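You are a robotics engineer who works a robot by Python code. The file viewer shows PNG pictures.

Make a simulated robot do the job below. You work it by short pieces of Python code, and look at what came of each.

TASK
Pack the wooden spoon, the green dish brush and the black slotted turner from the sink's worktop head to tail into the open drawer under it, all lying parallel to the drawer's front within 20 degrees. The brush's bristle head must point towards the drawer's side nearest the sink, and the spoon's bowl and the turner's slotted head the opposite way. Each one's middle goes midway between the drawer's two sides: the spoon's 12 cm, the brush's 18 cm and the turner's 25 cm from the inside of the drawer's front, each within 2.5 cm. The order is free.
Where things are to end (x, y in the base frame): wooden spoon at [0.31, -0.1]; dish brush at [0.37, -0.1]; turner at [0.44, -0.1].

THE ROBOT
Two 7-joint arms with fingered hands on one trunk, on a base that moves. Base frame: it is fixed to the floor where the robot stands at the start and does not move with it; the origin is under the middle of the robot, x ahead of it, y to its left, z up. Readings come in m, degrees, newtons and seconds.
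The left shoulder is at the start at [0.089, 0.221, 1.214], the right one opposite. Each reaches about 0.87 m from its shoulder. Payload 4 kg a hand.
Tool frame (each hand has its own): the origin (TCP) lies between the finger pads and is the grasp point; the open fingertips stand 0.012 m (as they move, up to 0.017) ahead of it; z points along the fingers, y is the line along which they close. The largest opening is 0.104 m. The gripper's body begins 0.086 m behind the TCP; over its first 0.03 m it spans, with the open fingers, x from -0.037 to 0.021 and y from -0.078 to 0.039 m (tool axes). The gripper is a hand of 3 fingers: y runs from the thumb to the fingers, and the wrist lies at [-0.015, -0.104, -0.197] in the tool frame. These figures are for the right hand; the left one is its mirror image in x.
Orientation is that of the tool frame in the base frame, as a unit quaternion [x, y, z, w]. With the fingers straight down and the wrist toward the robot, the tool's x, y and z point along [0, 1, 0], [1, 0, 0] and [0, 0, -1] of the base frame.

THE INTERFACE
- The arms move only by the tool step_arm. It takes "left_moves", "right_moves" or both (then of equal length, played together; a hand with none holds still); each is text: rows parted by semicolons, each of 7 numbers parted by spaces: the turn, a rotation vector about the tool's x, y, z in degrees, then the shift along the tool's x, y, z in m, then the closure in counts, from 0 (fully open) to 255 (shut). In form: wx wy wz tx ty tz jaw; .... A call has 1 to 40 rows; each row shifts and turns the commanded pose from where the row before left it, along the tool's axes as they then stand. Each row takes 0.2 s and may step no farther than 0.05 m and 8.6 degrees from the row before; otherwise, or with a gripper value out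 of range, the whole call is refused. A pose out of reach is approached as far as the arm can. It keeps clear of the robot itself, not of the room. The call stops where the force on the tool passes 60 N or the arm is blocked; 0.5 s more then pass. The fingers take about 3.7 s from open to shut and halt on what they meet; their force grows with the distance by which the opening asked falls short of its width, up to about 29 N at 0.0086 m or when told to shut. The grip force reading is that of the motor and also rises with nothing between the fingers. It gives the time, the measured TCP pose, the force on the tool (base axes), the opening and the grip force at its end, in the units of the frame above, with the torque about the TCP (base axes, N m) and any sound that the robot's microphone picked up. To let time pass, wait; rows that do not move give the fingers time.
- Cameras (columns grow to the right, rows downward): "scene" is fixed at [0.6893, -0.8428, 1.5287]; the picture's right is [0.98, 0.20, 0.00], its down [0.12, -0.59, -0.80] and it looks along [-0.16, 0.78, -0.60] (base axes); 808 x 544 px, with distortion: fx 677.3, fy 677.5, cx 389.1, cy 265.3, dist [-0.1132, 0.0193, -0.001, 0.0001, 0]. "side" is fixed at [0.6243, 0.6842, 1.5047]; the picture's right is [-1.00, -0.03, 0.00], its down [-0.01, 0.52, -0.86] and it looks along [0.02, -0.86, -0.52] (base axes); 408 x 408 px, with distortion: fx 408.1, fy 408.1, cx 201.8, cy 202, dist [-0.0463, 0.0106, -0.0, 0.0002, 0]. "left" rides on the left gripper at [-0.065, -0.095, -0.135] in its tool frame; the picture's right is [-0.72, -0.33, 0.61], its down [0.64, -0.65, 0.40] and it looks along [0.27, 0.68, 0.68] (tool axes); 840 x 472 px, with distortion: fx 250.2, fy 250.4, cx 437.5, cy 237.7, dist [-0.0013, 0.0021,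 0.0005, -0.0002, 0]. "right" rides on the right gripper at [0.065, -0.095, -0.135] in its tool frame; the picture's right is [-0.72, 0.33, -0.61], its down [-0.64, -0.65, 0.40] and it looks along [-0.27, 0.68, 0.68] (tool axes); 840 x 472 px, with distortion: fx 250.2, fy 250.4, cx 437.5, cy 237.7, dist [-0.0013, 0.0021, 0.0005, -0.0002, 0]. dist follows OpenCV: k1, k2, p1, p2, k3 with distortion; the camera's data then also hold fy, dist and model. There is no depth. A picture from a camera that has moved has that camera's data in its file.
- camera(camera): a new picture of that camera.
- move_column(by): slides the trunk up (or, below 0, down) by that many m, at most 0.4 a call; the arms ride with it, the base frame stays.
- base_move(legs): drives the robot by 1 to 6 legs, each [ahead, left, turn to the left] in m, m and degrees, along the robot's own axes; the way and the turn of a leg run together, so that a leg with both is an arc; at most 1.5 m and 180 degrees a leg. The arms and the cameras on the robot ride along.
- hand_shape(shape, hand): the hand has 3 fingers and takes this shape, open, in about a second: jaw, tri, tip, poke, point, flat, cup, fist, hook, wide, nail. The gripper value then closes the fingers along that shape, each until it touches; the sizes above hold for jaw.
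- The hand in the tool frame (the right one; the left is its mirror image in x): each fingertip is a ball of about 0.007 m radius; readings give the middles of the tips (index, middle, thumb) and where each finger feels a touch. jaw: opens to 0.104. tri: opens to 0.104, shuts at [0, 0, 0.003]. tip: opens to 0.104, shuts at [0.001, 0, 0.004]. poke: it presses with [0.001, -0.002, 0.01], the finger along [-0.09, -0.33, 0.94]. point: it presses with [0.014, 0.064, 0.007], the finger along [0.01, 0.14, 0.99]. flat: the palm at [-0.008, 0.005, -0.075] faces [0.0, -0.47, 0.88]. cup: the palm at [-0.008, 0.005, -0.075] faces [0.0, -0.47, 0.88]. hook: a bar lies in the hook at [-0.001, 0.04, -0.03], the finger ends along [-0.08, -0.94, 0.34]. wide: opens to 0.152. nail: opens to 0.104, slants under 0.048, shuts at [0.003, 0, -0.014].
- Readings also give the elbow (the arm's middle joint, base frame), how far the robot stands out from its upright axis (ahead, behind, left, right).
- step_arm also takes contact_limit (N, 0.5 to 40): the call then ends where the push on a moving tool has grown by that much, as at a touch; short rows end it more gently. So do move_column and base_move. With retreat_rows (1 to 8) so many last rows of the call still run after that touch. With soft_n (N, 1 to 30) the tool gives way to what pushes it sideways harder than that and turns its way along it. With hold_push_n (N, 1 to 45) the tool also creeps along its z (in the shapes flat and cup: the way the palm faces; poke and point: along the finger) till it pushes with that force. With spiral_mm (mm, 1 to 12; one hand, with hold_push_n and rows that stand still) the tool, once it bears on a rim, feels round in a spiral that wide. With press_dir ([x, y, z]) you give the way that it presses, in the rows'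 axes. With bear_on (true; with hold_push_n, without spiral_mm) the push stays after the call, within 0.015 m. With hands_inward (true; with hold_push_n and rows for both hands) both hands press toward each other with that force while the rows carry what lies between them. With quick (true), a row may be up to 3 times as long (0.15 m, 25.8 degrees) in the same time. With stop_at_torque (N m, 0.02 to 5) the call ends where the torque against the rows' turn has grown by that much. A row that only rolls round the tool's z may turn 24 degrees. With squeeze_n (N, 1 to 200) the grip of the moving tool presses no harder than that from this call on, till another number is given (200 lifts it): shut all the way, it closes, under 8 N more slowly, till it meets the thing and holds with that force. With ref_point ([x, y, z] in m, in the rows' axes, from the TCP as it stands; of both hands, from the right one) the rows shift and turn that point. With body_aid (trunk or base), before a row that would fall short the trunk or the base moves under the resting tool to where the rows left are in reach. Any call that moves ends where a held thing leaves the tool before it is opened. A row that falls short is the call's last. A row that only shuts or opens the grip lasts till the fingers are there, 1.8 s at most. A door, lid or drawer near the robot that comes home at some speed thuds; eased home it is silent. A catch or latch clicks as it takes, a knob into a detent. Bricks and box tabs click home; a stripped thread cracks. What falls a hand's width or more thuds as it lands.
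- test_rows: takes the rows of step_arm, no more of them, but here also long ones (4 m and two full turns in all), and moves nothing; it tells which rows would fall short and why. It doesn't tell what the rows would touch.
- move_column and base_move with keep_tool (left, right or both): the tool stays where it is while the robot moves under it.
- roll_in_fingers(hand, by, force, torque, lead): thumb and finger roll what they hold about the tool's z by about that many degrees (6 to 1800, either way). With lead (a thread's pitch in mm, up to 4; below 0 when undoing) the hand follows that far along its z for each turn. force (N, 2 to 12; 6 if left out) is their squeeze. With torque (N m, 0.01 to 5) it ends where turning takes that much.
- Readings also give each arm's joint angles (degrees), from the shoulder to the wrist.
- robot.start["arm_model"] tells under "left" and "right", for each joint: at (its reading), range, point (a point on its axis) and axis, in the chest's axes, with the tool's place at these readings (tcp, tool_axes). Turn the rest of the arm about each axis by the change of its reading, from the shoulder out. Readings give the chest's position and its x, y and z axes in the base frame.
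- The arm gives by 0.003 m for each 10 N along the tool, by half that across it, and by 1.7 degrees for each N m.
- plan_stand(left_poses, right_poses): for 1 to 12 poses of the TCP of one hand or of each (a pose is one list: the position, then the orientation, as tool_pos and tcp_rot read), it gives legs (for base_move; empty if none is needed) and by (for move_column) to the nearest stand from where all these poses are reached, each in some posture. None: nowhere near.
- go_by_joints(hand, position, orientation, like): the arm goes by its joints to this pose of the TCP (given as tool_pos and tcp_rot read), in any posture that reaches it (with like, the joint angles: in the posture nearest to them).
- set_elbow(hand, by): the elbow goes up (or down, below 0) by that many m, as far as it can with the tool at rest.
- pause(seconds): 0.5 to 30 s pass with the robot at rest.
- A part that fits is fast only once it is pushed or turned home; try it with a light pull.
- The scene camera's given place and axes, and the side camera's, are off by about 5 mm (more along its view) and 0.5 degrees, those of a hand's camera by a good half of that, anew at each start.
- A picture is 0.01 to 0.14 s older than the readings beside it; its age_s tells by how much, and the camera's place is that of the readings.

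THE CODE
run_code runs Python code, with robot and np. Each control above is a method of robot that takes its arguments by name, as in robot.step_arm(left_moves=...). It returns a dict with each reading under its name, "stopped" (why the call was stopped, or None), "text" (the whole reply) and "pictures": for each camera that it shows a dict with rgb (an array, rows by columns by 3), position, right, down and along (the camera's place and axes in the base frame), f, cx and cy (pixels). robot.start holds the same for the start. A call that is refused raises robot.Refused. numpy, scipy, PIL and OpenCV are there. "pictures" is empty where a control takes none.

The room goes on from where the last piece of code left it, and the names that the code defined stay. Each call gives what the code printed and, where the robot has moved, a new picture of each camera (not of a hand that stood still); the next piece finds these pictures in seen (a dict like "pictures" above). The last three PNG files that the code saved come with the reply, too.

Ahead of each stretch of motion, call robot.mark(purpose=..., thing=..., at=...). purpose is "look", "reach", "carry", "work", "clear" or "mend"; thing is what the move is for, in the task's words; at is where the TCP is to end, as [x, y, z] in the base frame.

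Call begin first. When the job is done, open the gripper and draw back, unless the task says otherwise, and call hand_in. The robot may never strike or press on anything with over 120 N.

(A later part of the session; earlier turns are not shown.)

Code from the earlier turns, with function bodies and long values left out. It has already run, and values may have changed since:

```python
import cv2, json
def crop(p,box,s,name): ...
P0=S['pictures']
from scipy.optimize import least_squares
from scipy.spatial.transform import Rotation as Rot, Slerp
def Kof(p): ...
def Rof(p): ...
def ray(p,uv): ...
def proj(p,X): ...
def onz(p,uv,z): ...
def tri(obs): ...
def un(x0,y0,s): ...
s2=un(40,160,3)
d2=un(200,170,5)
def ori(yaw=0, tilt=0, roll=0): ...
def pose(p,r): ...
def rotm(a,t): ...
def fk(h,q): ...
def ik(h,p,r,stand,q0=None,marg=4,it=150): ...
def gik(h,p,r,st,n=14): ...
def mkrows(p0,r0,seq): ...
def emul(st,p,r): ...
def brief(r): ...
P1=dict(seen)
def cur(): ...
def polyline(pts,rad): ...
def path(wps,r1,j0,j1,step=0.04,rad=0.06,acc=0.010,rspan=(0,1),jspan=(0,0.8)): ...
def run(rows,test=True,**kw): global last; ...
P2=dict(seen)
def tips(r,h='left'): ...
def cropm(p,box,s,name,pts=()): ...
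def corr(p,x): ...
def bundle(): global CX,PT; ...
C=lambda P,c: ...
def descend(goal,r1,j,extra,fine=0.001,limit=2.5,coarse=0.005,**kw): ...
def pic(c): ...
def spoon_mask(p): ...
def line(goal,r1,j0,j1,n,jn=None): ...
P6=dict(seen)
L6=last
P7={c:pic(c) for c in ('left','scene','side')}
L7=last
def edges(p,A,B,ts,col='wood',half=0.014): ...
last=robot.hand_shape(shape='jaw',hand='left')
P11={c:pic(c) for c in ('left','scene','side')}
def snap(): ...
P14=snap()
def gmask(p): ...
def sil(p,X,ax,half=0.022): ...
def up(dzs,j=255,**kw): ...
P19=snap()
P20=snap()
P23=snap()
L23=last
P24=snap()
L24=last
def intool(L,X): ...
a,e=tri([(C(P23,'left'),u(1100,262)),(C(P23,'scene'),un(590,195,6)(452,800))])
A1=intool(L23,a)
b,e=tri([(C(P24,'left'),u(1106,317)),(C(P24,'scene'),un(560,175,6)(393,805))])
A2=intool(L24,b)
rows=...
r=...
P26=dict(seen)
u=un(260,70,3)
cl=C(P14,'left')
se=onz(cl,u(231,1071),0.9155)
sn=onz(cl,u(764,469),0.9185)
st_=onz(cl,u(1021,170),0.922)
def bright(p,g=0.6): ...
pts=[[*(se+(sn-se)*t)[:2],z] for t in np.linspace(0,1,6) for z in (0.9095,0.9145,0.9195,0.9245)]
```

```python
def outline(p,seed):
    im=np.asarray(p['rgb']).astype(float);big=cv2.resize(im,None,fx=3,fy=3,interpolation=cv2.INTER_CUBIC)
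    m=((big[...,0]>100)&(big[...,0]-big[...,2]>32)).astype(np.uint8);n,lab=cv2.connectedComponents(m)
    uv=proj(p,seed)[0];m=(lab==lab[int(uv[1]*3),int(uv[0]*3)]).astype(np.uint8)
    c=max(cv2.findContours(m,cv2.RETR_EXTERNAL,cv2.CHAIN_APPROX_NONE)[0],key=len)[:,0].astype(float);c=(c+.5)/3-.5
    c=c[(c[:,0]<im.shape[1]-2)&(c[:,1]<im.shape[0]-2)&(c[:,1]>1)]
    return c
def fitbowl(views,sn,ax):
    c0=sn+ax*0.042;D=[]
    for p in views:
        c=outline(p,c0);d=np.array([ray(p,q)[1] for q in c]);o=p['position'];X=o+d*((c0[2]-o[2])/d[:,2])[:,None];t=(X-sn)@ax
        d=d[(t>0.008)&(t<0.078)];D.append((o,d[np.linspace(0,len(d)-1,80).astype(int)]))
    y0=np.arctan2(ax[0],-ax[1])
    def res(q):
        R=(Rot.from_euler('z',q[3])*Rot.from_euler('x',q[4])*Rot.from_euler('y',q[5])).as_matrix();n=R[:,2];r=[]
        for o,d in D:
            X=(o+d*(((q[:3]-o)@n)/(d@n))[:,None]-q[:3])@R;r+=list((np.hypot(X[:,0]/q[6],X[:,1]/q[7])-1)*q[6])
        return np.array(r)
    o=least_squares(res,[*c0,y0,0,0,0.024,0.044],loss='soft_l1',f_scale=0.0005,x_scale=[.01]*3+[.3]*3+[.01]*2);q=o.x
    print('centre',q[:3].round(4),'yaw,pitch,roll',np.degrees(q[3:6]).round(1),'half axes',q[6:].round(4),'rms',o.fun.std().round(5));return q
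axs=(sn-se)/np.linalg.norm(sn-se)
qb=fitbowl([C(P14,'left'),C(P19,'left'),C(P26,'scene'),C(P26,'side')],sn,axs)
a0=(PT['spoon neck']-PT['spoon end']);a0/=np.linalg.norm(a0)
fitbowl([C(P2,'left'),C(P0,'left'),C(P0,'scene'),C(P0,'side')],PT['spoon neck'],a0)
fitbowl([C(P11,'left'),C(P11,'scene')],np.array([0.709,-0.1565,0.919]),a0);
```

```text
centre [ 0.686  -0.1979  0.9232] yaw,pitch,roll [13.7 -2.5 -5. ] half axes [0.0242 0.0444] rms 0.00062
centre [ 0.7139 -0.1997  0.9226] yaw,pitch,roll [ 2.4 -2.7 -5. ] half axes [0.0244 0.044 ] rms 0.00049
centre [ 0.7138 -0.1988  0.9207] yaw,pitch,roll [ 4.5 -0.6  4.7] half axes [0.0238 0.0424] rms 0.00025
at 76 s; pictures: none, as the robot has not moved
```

```python
cropm(bright(C(P7,'scene')),(480,225,565,295),14,'a.png',tips(L7))
cropm(bright(C(P7,'side')),(148,190,204,236),20,'b.png',tips(L7))
cropm(bright(C(P6,'scene')),(475,245,560,315),14,'c.png',tips(L6))
```

```text
at 76 s; pictures: a.png, b.png, c.png
```

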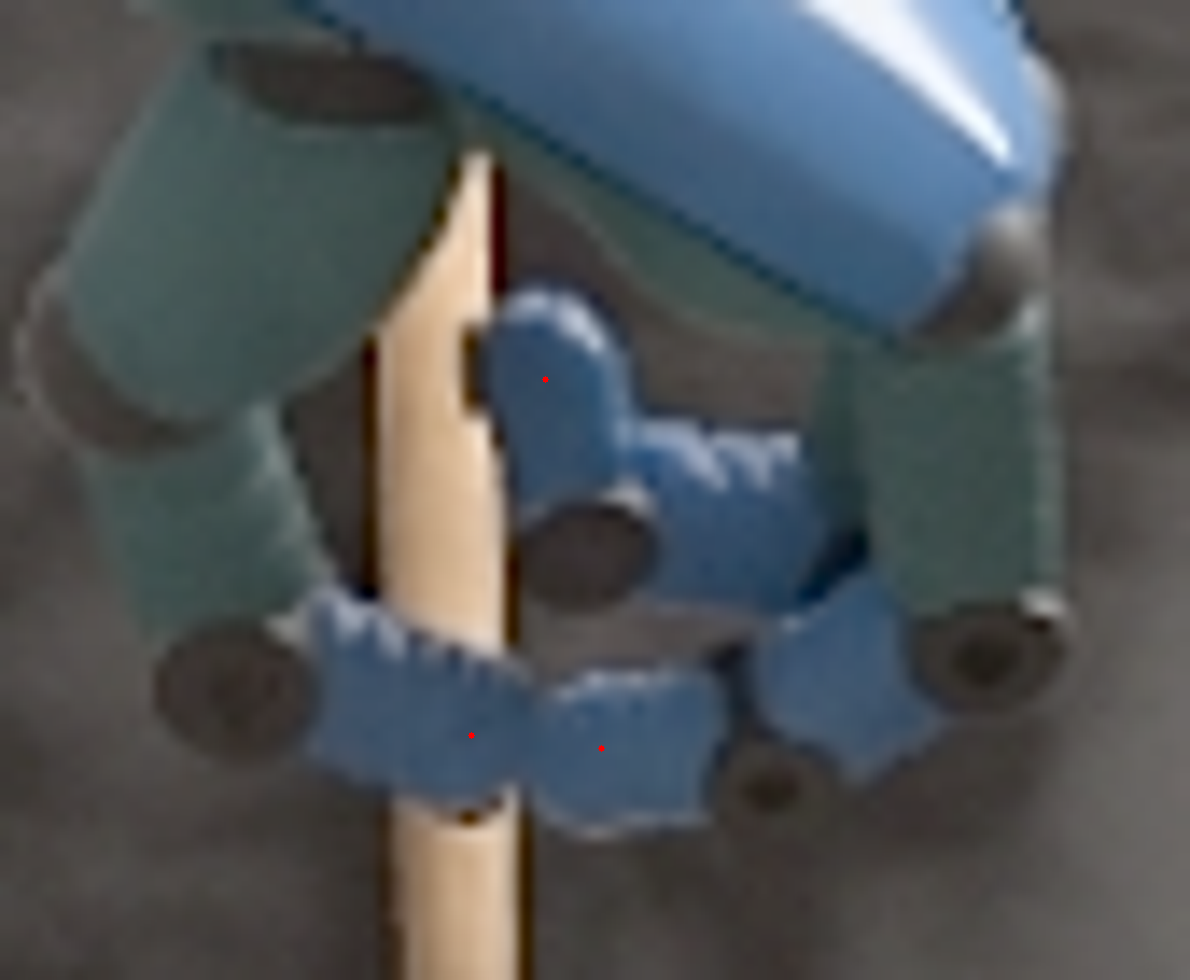

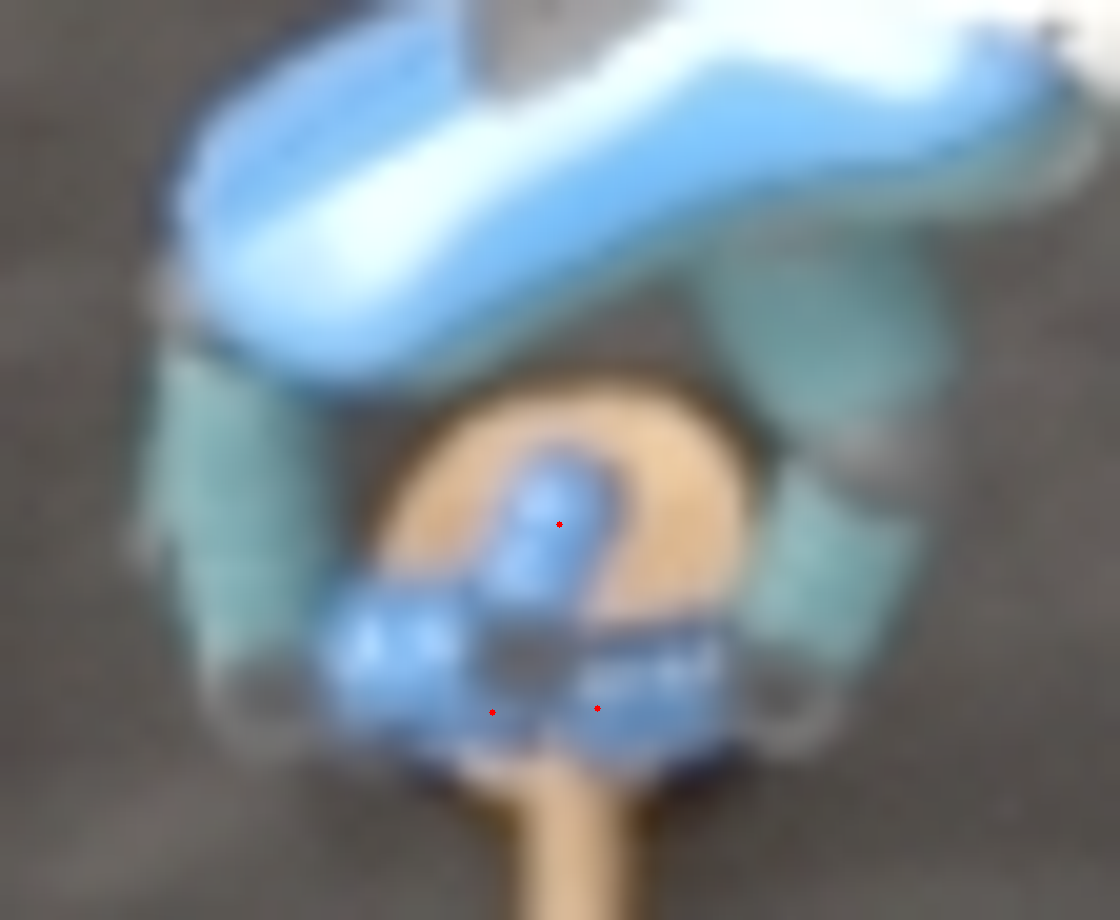

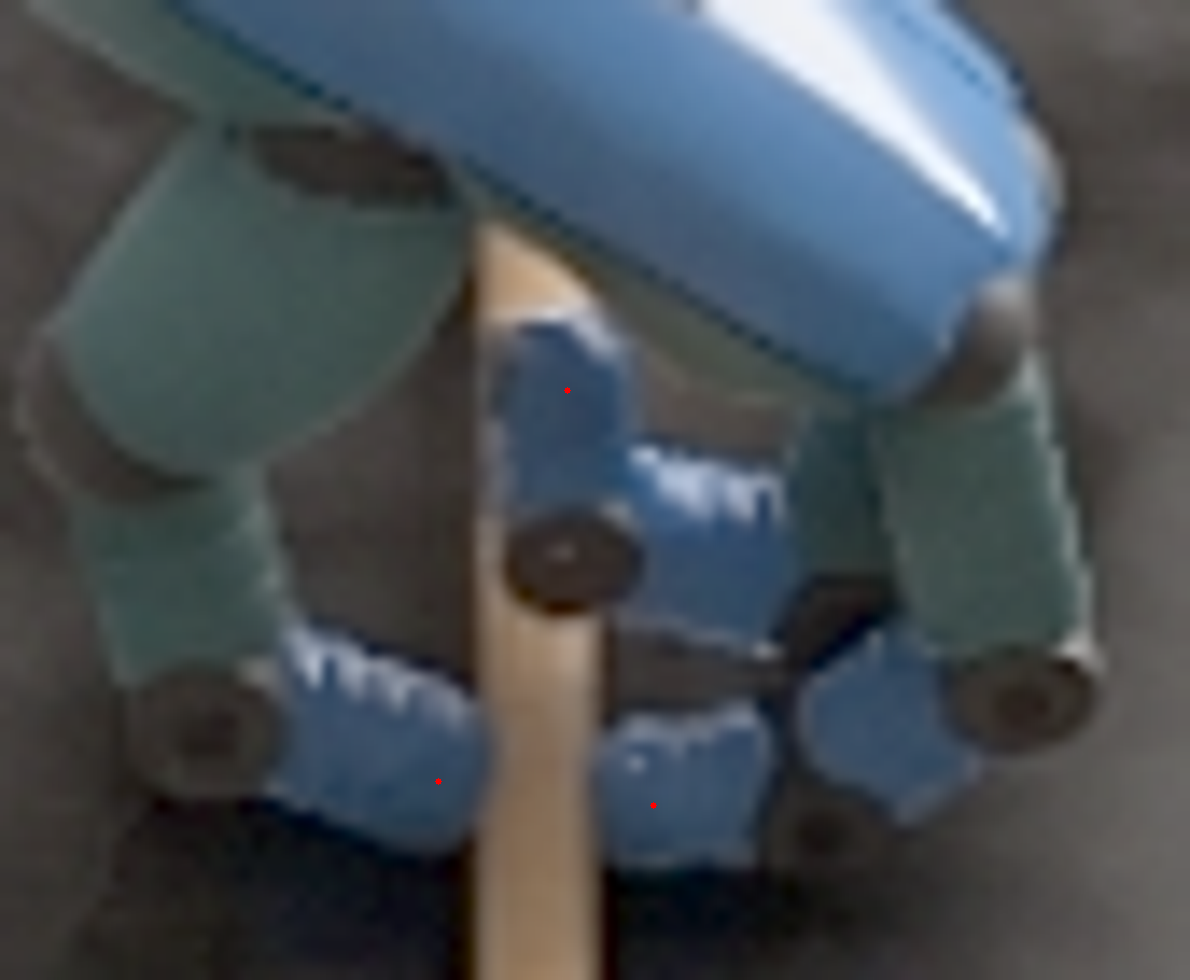

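```python
print('front top',tri([(C(P0,'scene'),s2(66,783)),(C(P0,'side'),d2(775,122)),(C(P1,'right'),(194,332))]),tri([(C(P0,'scene'),s2(103,787)),(C(P0,'side'),d2(752,122))]))
cp=C(P26,'left')['position']
cropm(C(P26,'scene'),(245,205,325,265),12,'a.png',[cp,cp-[0,0,0.01],cp-[0,0,0.02],cp-[0.03,0,0]])
cp=C(P14,'left')['position']
cropm(C(P14,'scene'),(365,185,445,245),12,'b.png',[cp,cp-[0,0,0.01],cp-[0,0,0.02],cp-[0.03,0,0]])
gs=np.array([0.6858,-0.1900,0.9228]);rs=ori(14.5,1)
p,r=cur()
for roll,tilt in ((5,0),(5,-4),(0,0),(10,-4)):
    seq=[(p+[0,0.01,0.08],r,150),([0.53,-0.12,0.98],ori(10,0,-5),100),(gs+[0,0,0.06],rs,100),(gs,rs,100),(gs+[0,0,0.06],ori(14,1,4),255),([0.35,-0.21,0.95],ori(-1,tilt,10),255),([0.305,-0.211,0.87],ori(-2,tilt,roll),255),([0.305,-0.211,0.781],ori(-2,tilt,roll),255)]
    print(roll,tilt,robot.test_rows(left_moves=mkrows(p,r,seq))['text'][:200])
```

```text
front top (array([ 0.17296022, -0.41350334,  0.87047336]), [array([-7. ,  1.2]), array([2. , 1.7]), array([-1. , -7.8])]) (array([ 0.19809026, -0.41041042,  0.87631445]), [array([-2. , -1.2]), array([-0.8,  0.5])])
5 0 every row is in reach
left fingertips at the last pose, as now bent (base frame): [[0.315, -0.216, 0.775], [0.316, -0.199, 0.777], [0.287, -0.209, 0.777]]
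5 -4 every row is in reach
left fingertips at the last pose, as now bent (base frame): [[0.315, -0.216, 0.774], [0.316, -0.199, 0.776], [0.286, -0.209, 0.778]]
0 0 every row is in reach
left fingertips at the last pose, as now bent (base frame): [[0.315, -0.216, 0.776], [0.316, -0.199, 0.776], [0.287, -0.209, 0.777]]
10 -4 every row is in reach
left fingertips at the last pose, as now bent (base frame): [[0.315, -0.215, 0.774], [0.316, -0.198, 0.777], [0.286, -0.209, 0.778]]
at 76 s; pictures: scene, side, a.png, b.png
```

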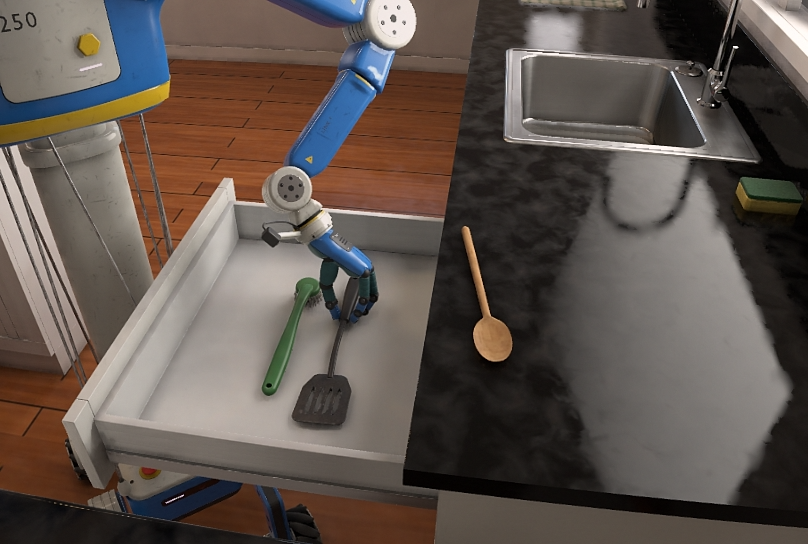

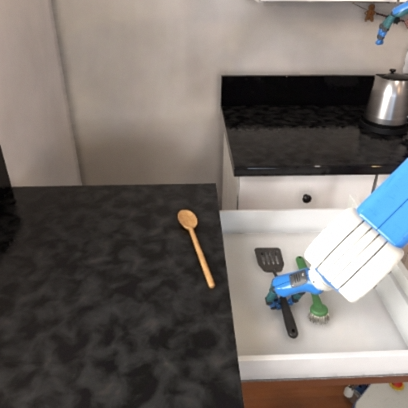

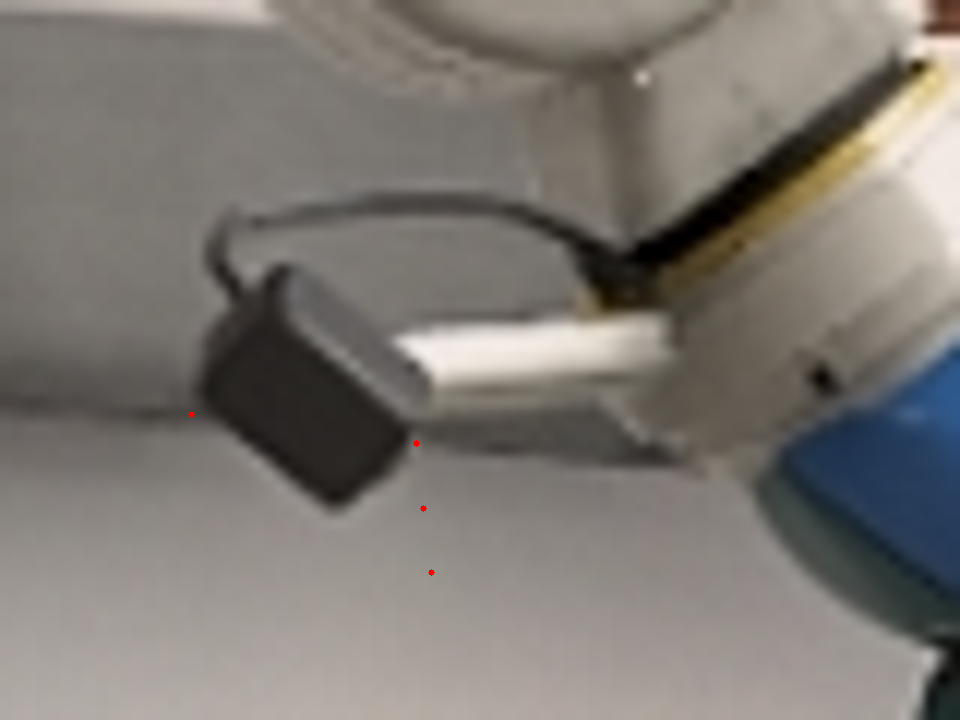

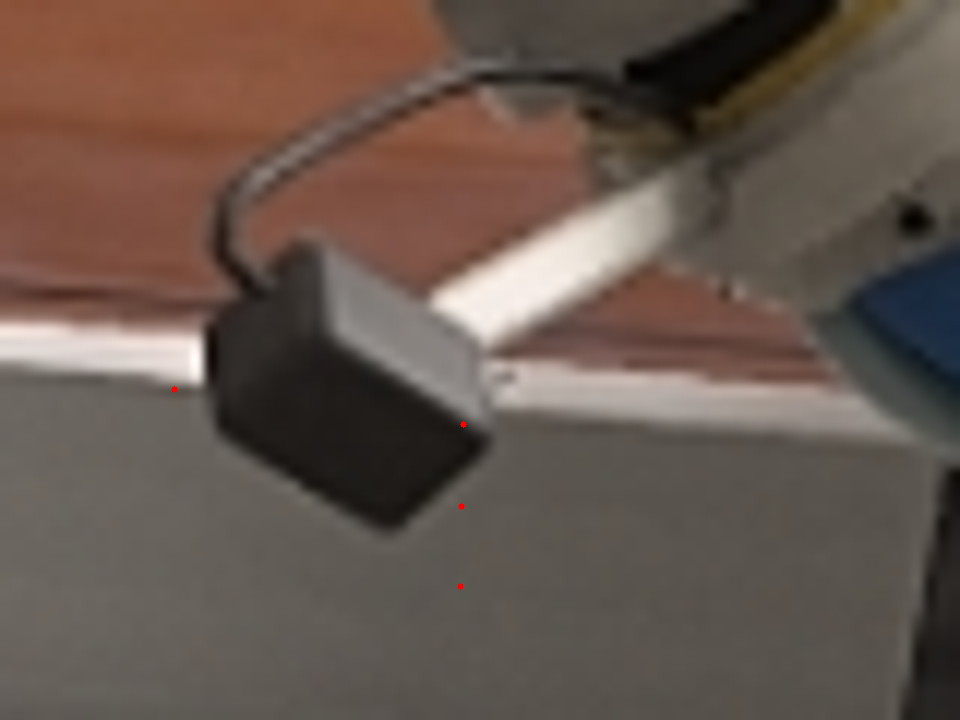

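```python
robot.mark(purpose='clear',thing='black slotted turner',at=[0.45,-0.04,0.87])
run('0 0 0 0 0 0 175',test=False)
robot.mark(purpose='reach',thing='wooden spoon',at=gs.tolist())
p,r=cur()
run(path([[p[0]+0.003,p[1],0.89],[0.52,-0.11,0.985],[gs[0]-0.002,gs[1],0.985],gs+[0,0,0.006]],rs,175,98,step=0.04,rad=0.05,acc=0.009,rspan=(0.08,0.85),jspan=(0.12,0.7)))
P27=snap();L27=last
cropm(P27['scene'],(420,250,570,390),7,'b.png')
```

```text
{'stopped': None, 't': 77.3, 'left_tool_pos': [0.4476, -0.0415, 0.7829], 'left_tcp_rot': [0.676, 0.722, -0.099, 0.107], 'left_ft_force': [-1.2, 1.0, 1.3], 'left_ft_torque': [0.02, -0.01, -0.01], 'left_opening': 0.0337, 'left_finger_force': 0.1, 'left_fingertips': [[-0.0061, 0.0222, 0.0048], [0.0115, 0.0274, 0.004], [0.0, -0.0249, 0.0028]], 'left_joint angles': [10.2, 65.4, -75.1, 116.7, -14.4, -70.3, 145.9], 'left_elbow': [0.4358, 0.2582, 1.1669], 'robot x, y, heading': [-0.0118, 0.0033, -46.5], 'chest position': [-0.0129, -0.0006, 1.3216]}
{'left_mean force': [0.07, -0.35, 1.52], 'left_touch': [None, [0.0149, 0.0264, 0.0122], None], 'right_mean force': [-0.15, 0.0, 0.29], "left joints allow a turn about the tool's z of": [180.0, -120.0]}
{'stopped': None, 't': 81.0, 'left_tool_pos': [0.6858, -0.1899, 0.9297], 'left_tcp_rot': [0.613, 0.79, 0.008, 0.007], 'left_ft_force': [-0.5, -0.7, -1.1], 'left_ft_torque': [0.03, -0.01, 0.0], 'left_opening': 0.0655, 'left_finger_force': 0.1, 'left_fingertips': [[-0.0055, 0.0397, 0.0038], [0.0111, 0.0388, 0.0041], [0.0011, -0.0395, 0.0029]], 'left_joint angles': [46.1, 56.5, -60.6, 85.3, 33.5, -82.6, 104.8], 'left_elbow': [0.508, 0.1043, 1.2177], 'robot x, y, heading': [-0.0117, 0.0033, -46.5], 'chest position': [-0.0104, -0.0015, 1.3211]}
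{"left joints allow a turn about the tool's z of": [70.0, -80.0]}
at 81 s; pictures: scene, left, side, a.png, b.png
```

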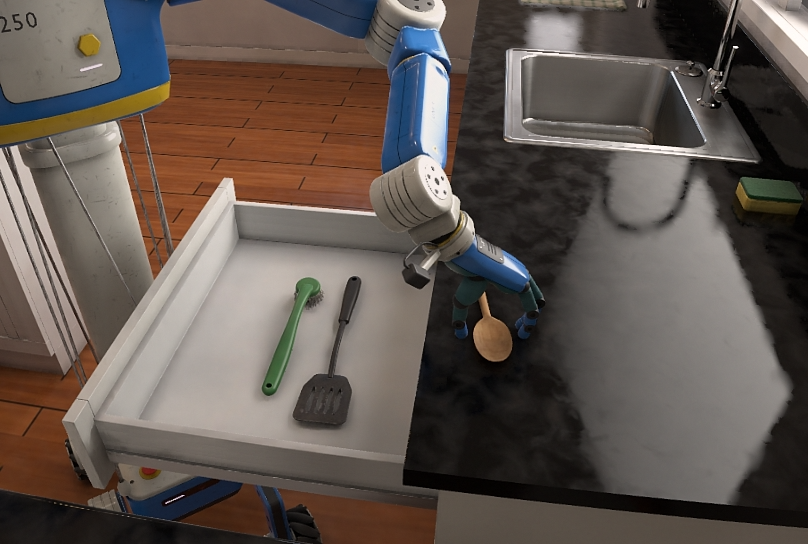

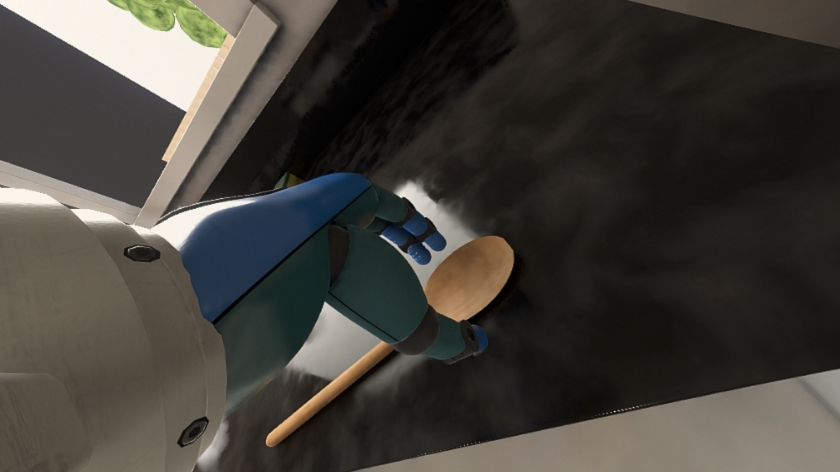

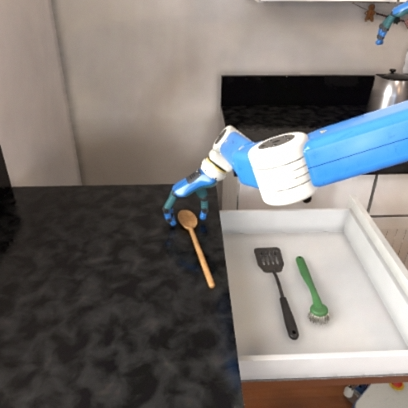

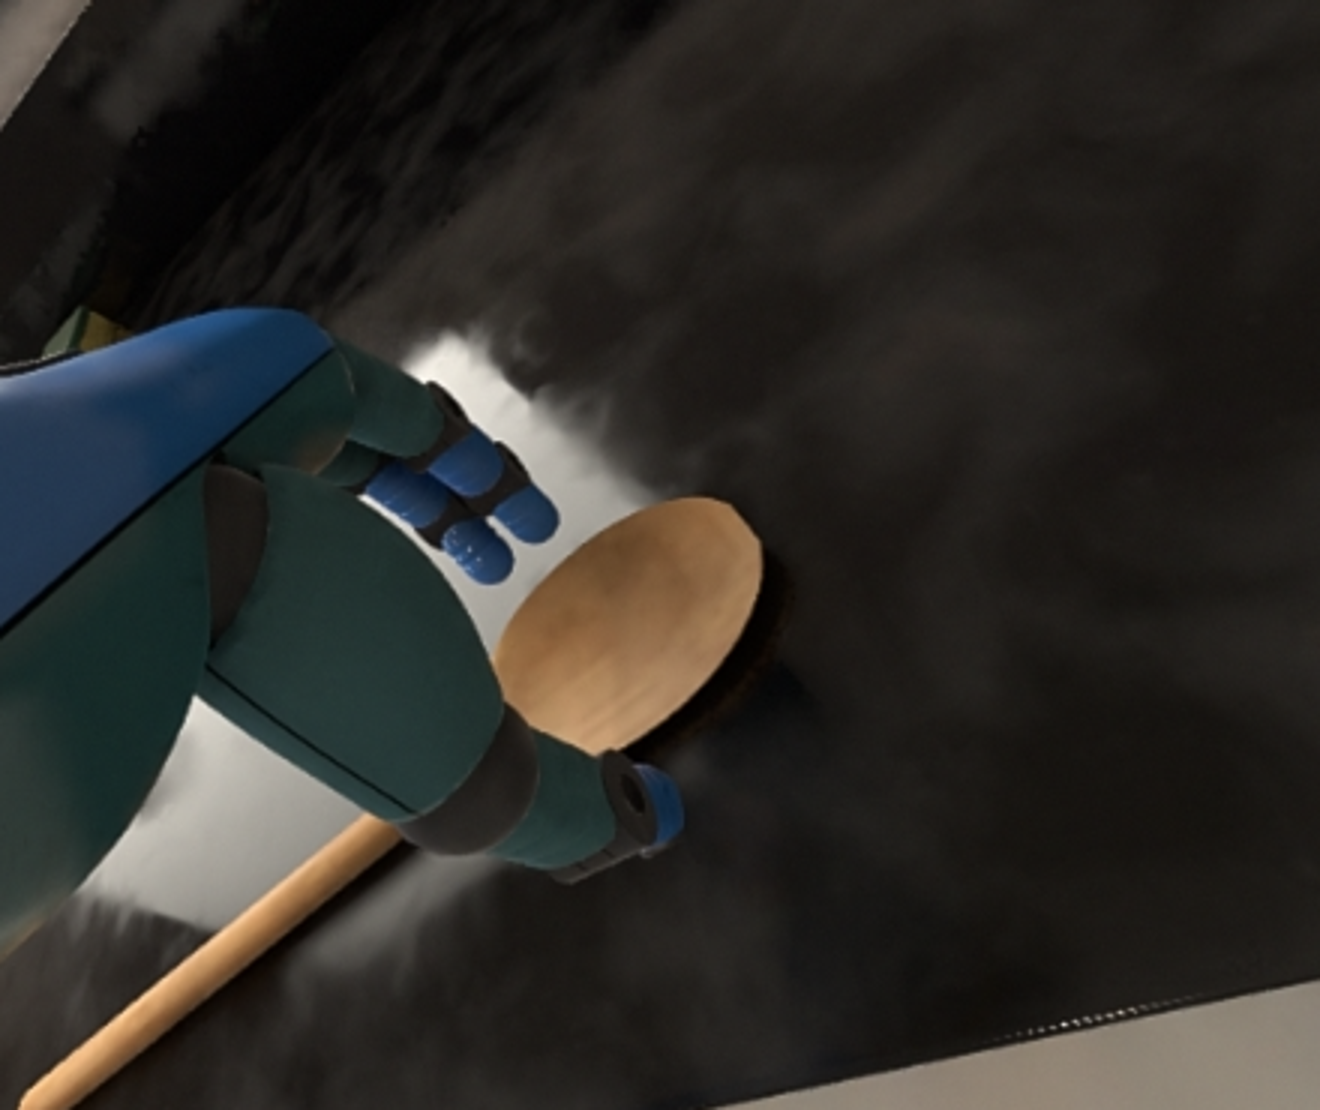

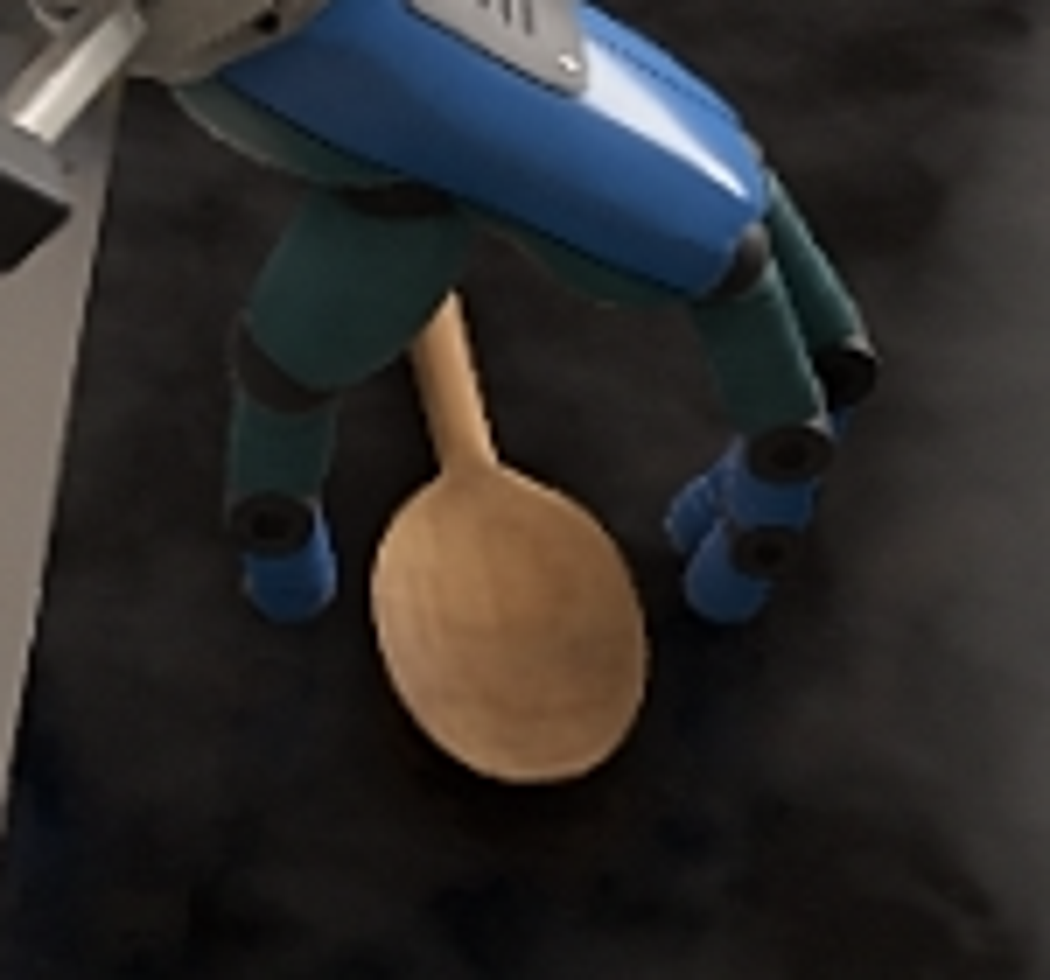

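```python
run(line([0.6866,-0.1905,0.9238],rs,98,112,3)+'; 0 0 0 0 0 0 255',squeeze_n=5)
P28=snap();L28=last
cropm(P28['scene'],(420,250,570,390),7,'b.png')
```

```text
{'stopped': None, 't': 83.2, 'left_tool_pos': [0.6857, -0.1901, 0.9229], 'left_tcp_rot': [0.613, 0.79, 0.008, 0.007], 'left_ft_force': [-1.3, -0.4, 0.2], 'left_ft_torque': [0.02, 0.02, -0.02], 'left_opening': 0.0357, 'left_finger_force': 5.4, 'left_fingertips': [[-0.0056, 0.0219, 0.0032], [0.0113, 0.0238, 0.0028], [-0.0006, -0.0242, 0.0019]], 'left_joint angles': [45.8, 55.8, -60.8, 84.1, 32.9, -81.9, 104.8], 'left_elbow': [0.5047, 0.1015, 1.2126], 'robot x, y, heading': [-0.0118, 0.0033, -46.5], 'chest position': [-0.0105, -0.0014, 1.3211]}
{'left_touch': [None, None, [0.0001, -0.0202, 0.0081]], "left joints allow a turn about the tool's z of": [70.0, -80.0]}
at 83 s; pictures: scene, left, side, a.png, b.png
```

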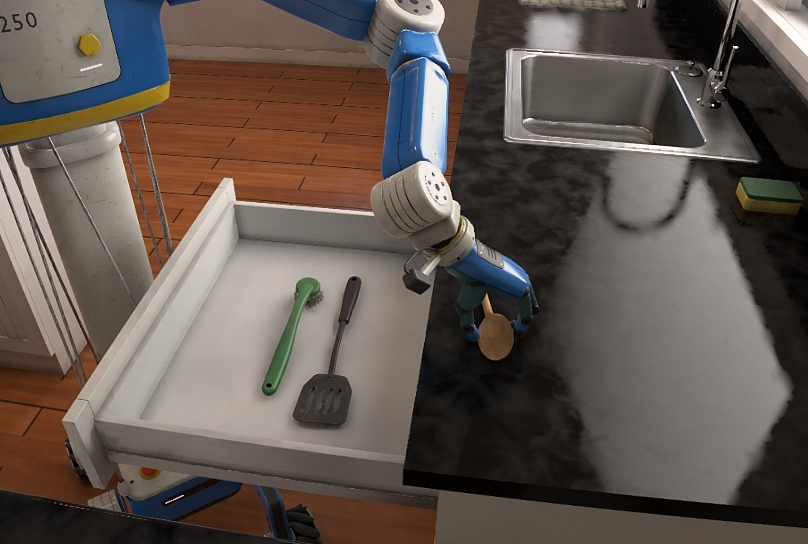

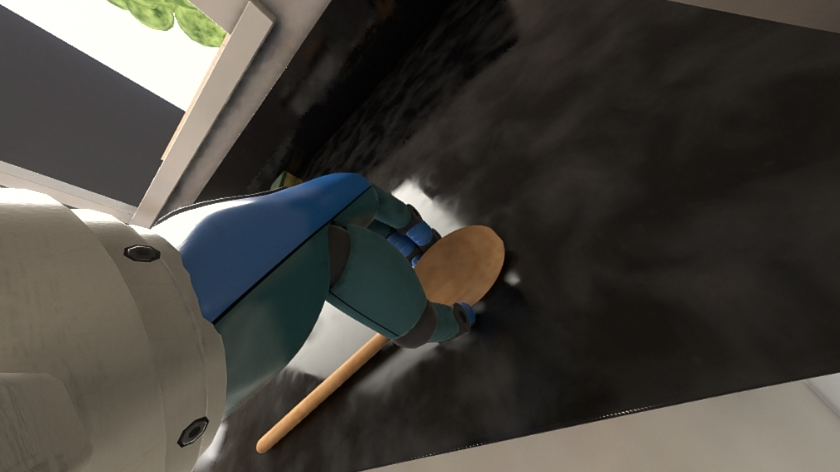

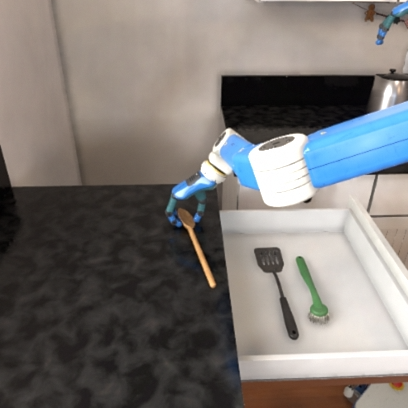

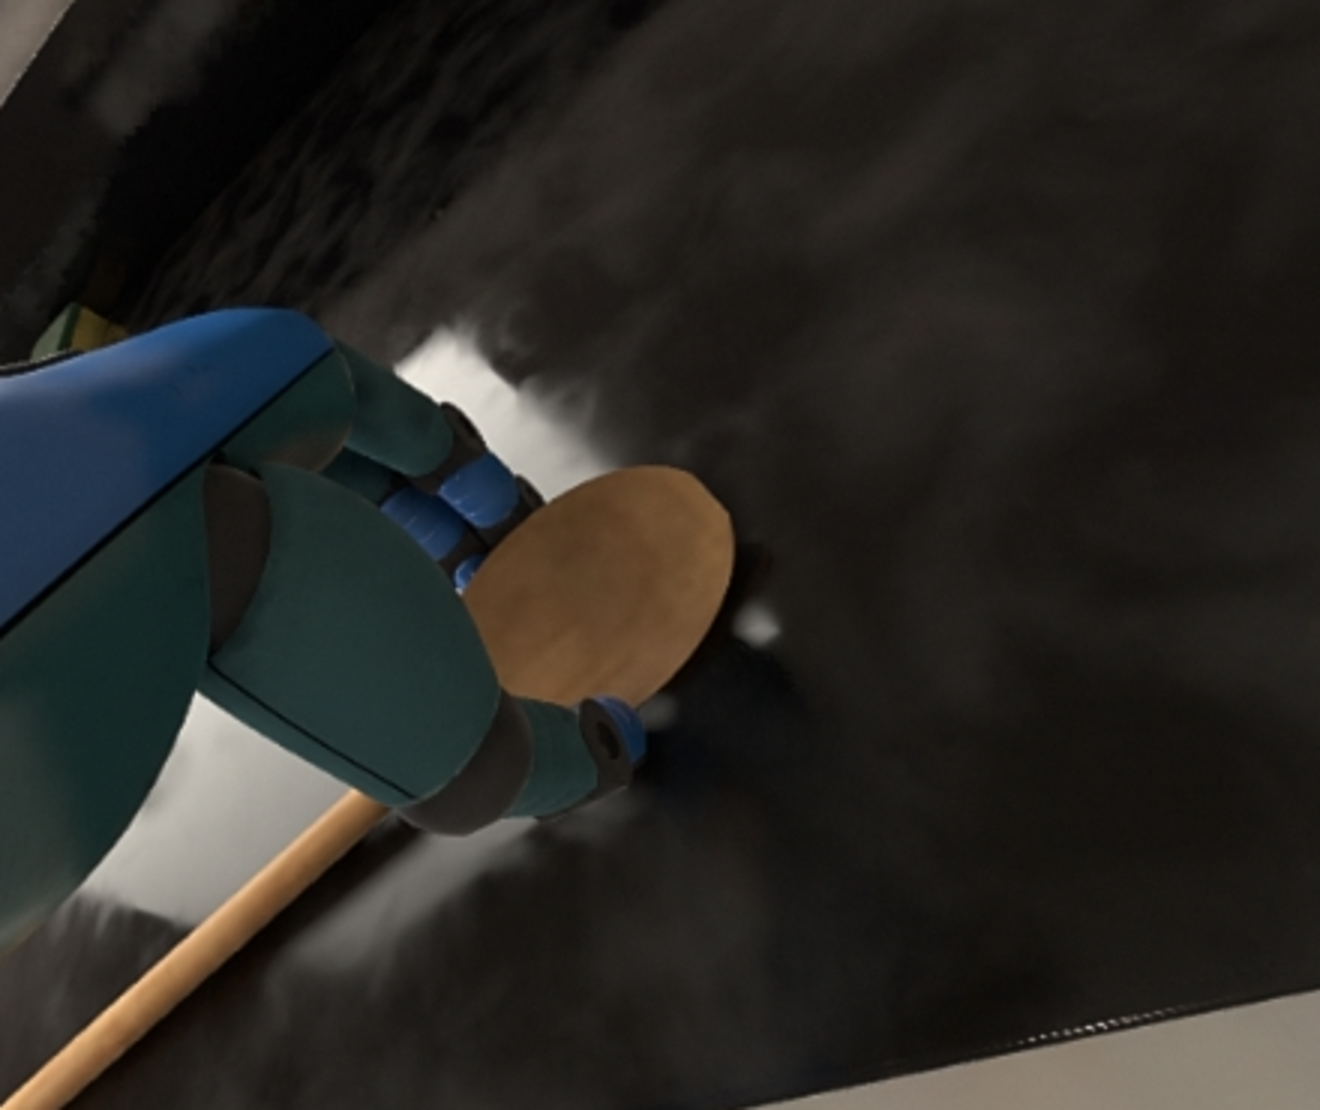

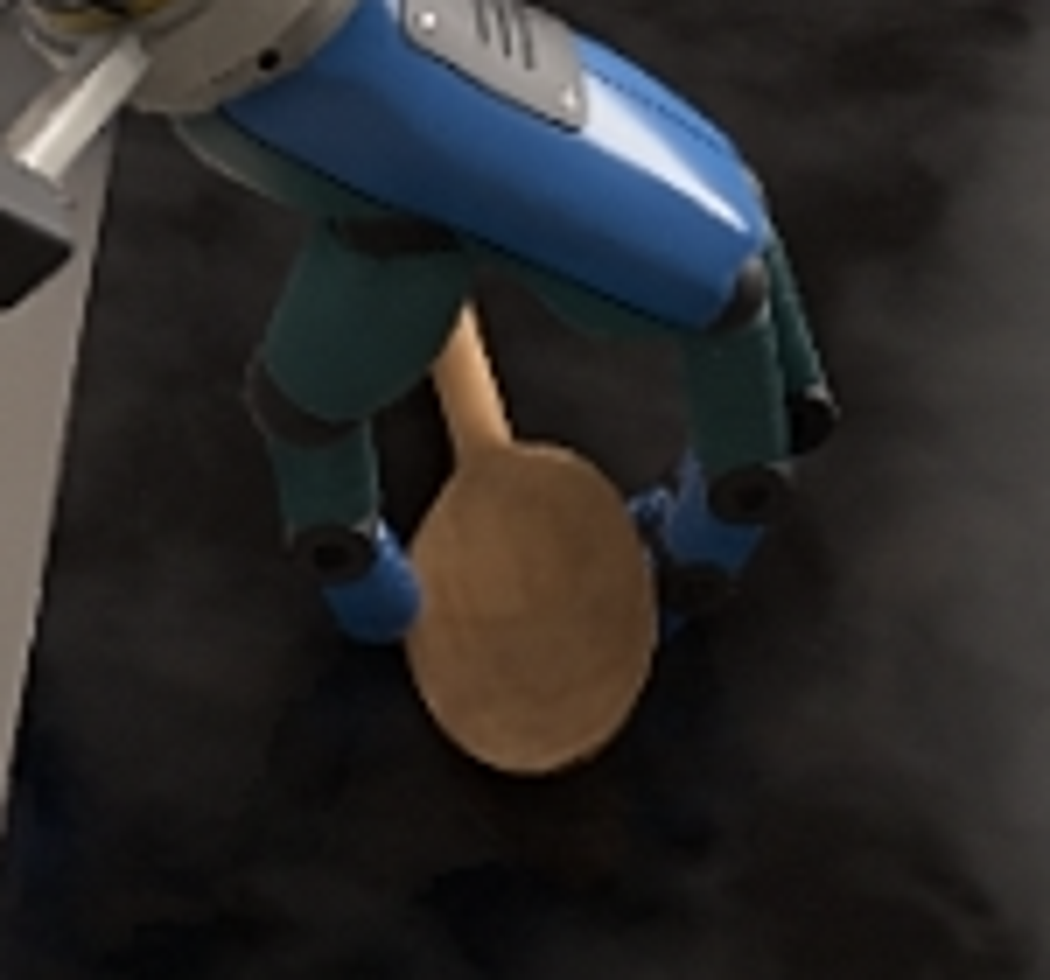

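```python
run('0 0 0 0 0 0 255; 0 0 0 0 0 0 255',test=False,squeeze_n=7)
P29=snap();L29=last
cropm(P29['scene'],(420,250,570,390),7,'b.png');cropm(P29['side'],(150,170,240,300),8,'c.png')
```

```text
{'stopped': None, 't': 84.9, 'left_tool_pos': [0.6847, -0.1894, 0.9225], 'left_tcp_rot': [0.613, 0.79, 0.008, 0.007], 'left_ft_force': [-0.2, 0.0, 1.9], 'left_ft_torque': [-0.03, -0.01, 0.03], 'left_opening': 0.0155, 'left_finger_force': 5.1, 'left_fingertips': [[-0.0059, 0.011, 0.0023], [0.0108, 0.012, 0.0036], [-0.0003, -0.0125, 0.0024]], 'left_joint angles': [46.5, 56.3, -62.2, 84.5, 33.6, -81.6, 105.6], 'left_elbow': [0.5079, 0.0986, 1.2156], 'robot x, y, heading': [-0.0117, 0.0033, -46.5], 'chest position': [-0.0108, -0.0014, 1.3209]}
{'left_mean force': [-0.22, -0.2, 0.58], 'left_touch': [[-0.0061, 0.0069, -0.002], None, [-0.0003, -0.0092, 0.0067]], 'right_mean force': [-0.13, -0.35, 0.11], "left joints allow a turn about the tool's z of": [70.0, -80.0]}
at 85 s; pictures: scene, left, side, a.png, b.png, c.png
```

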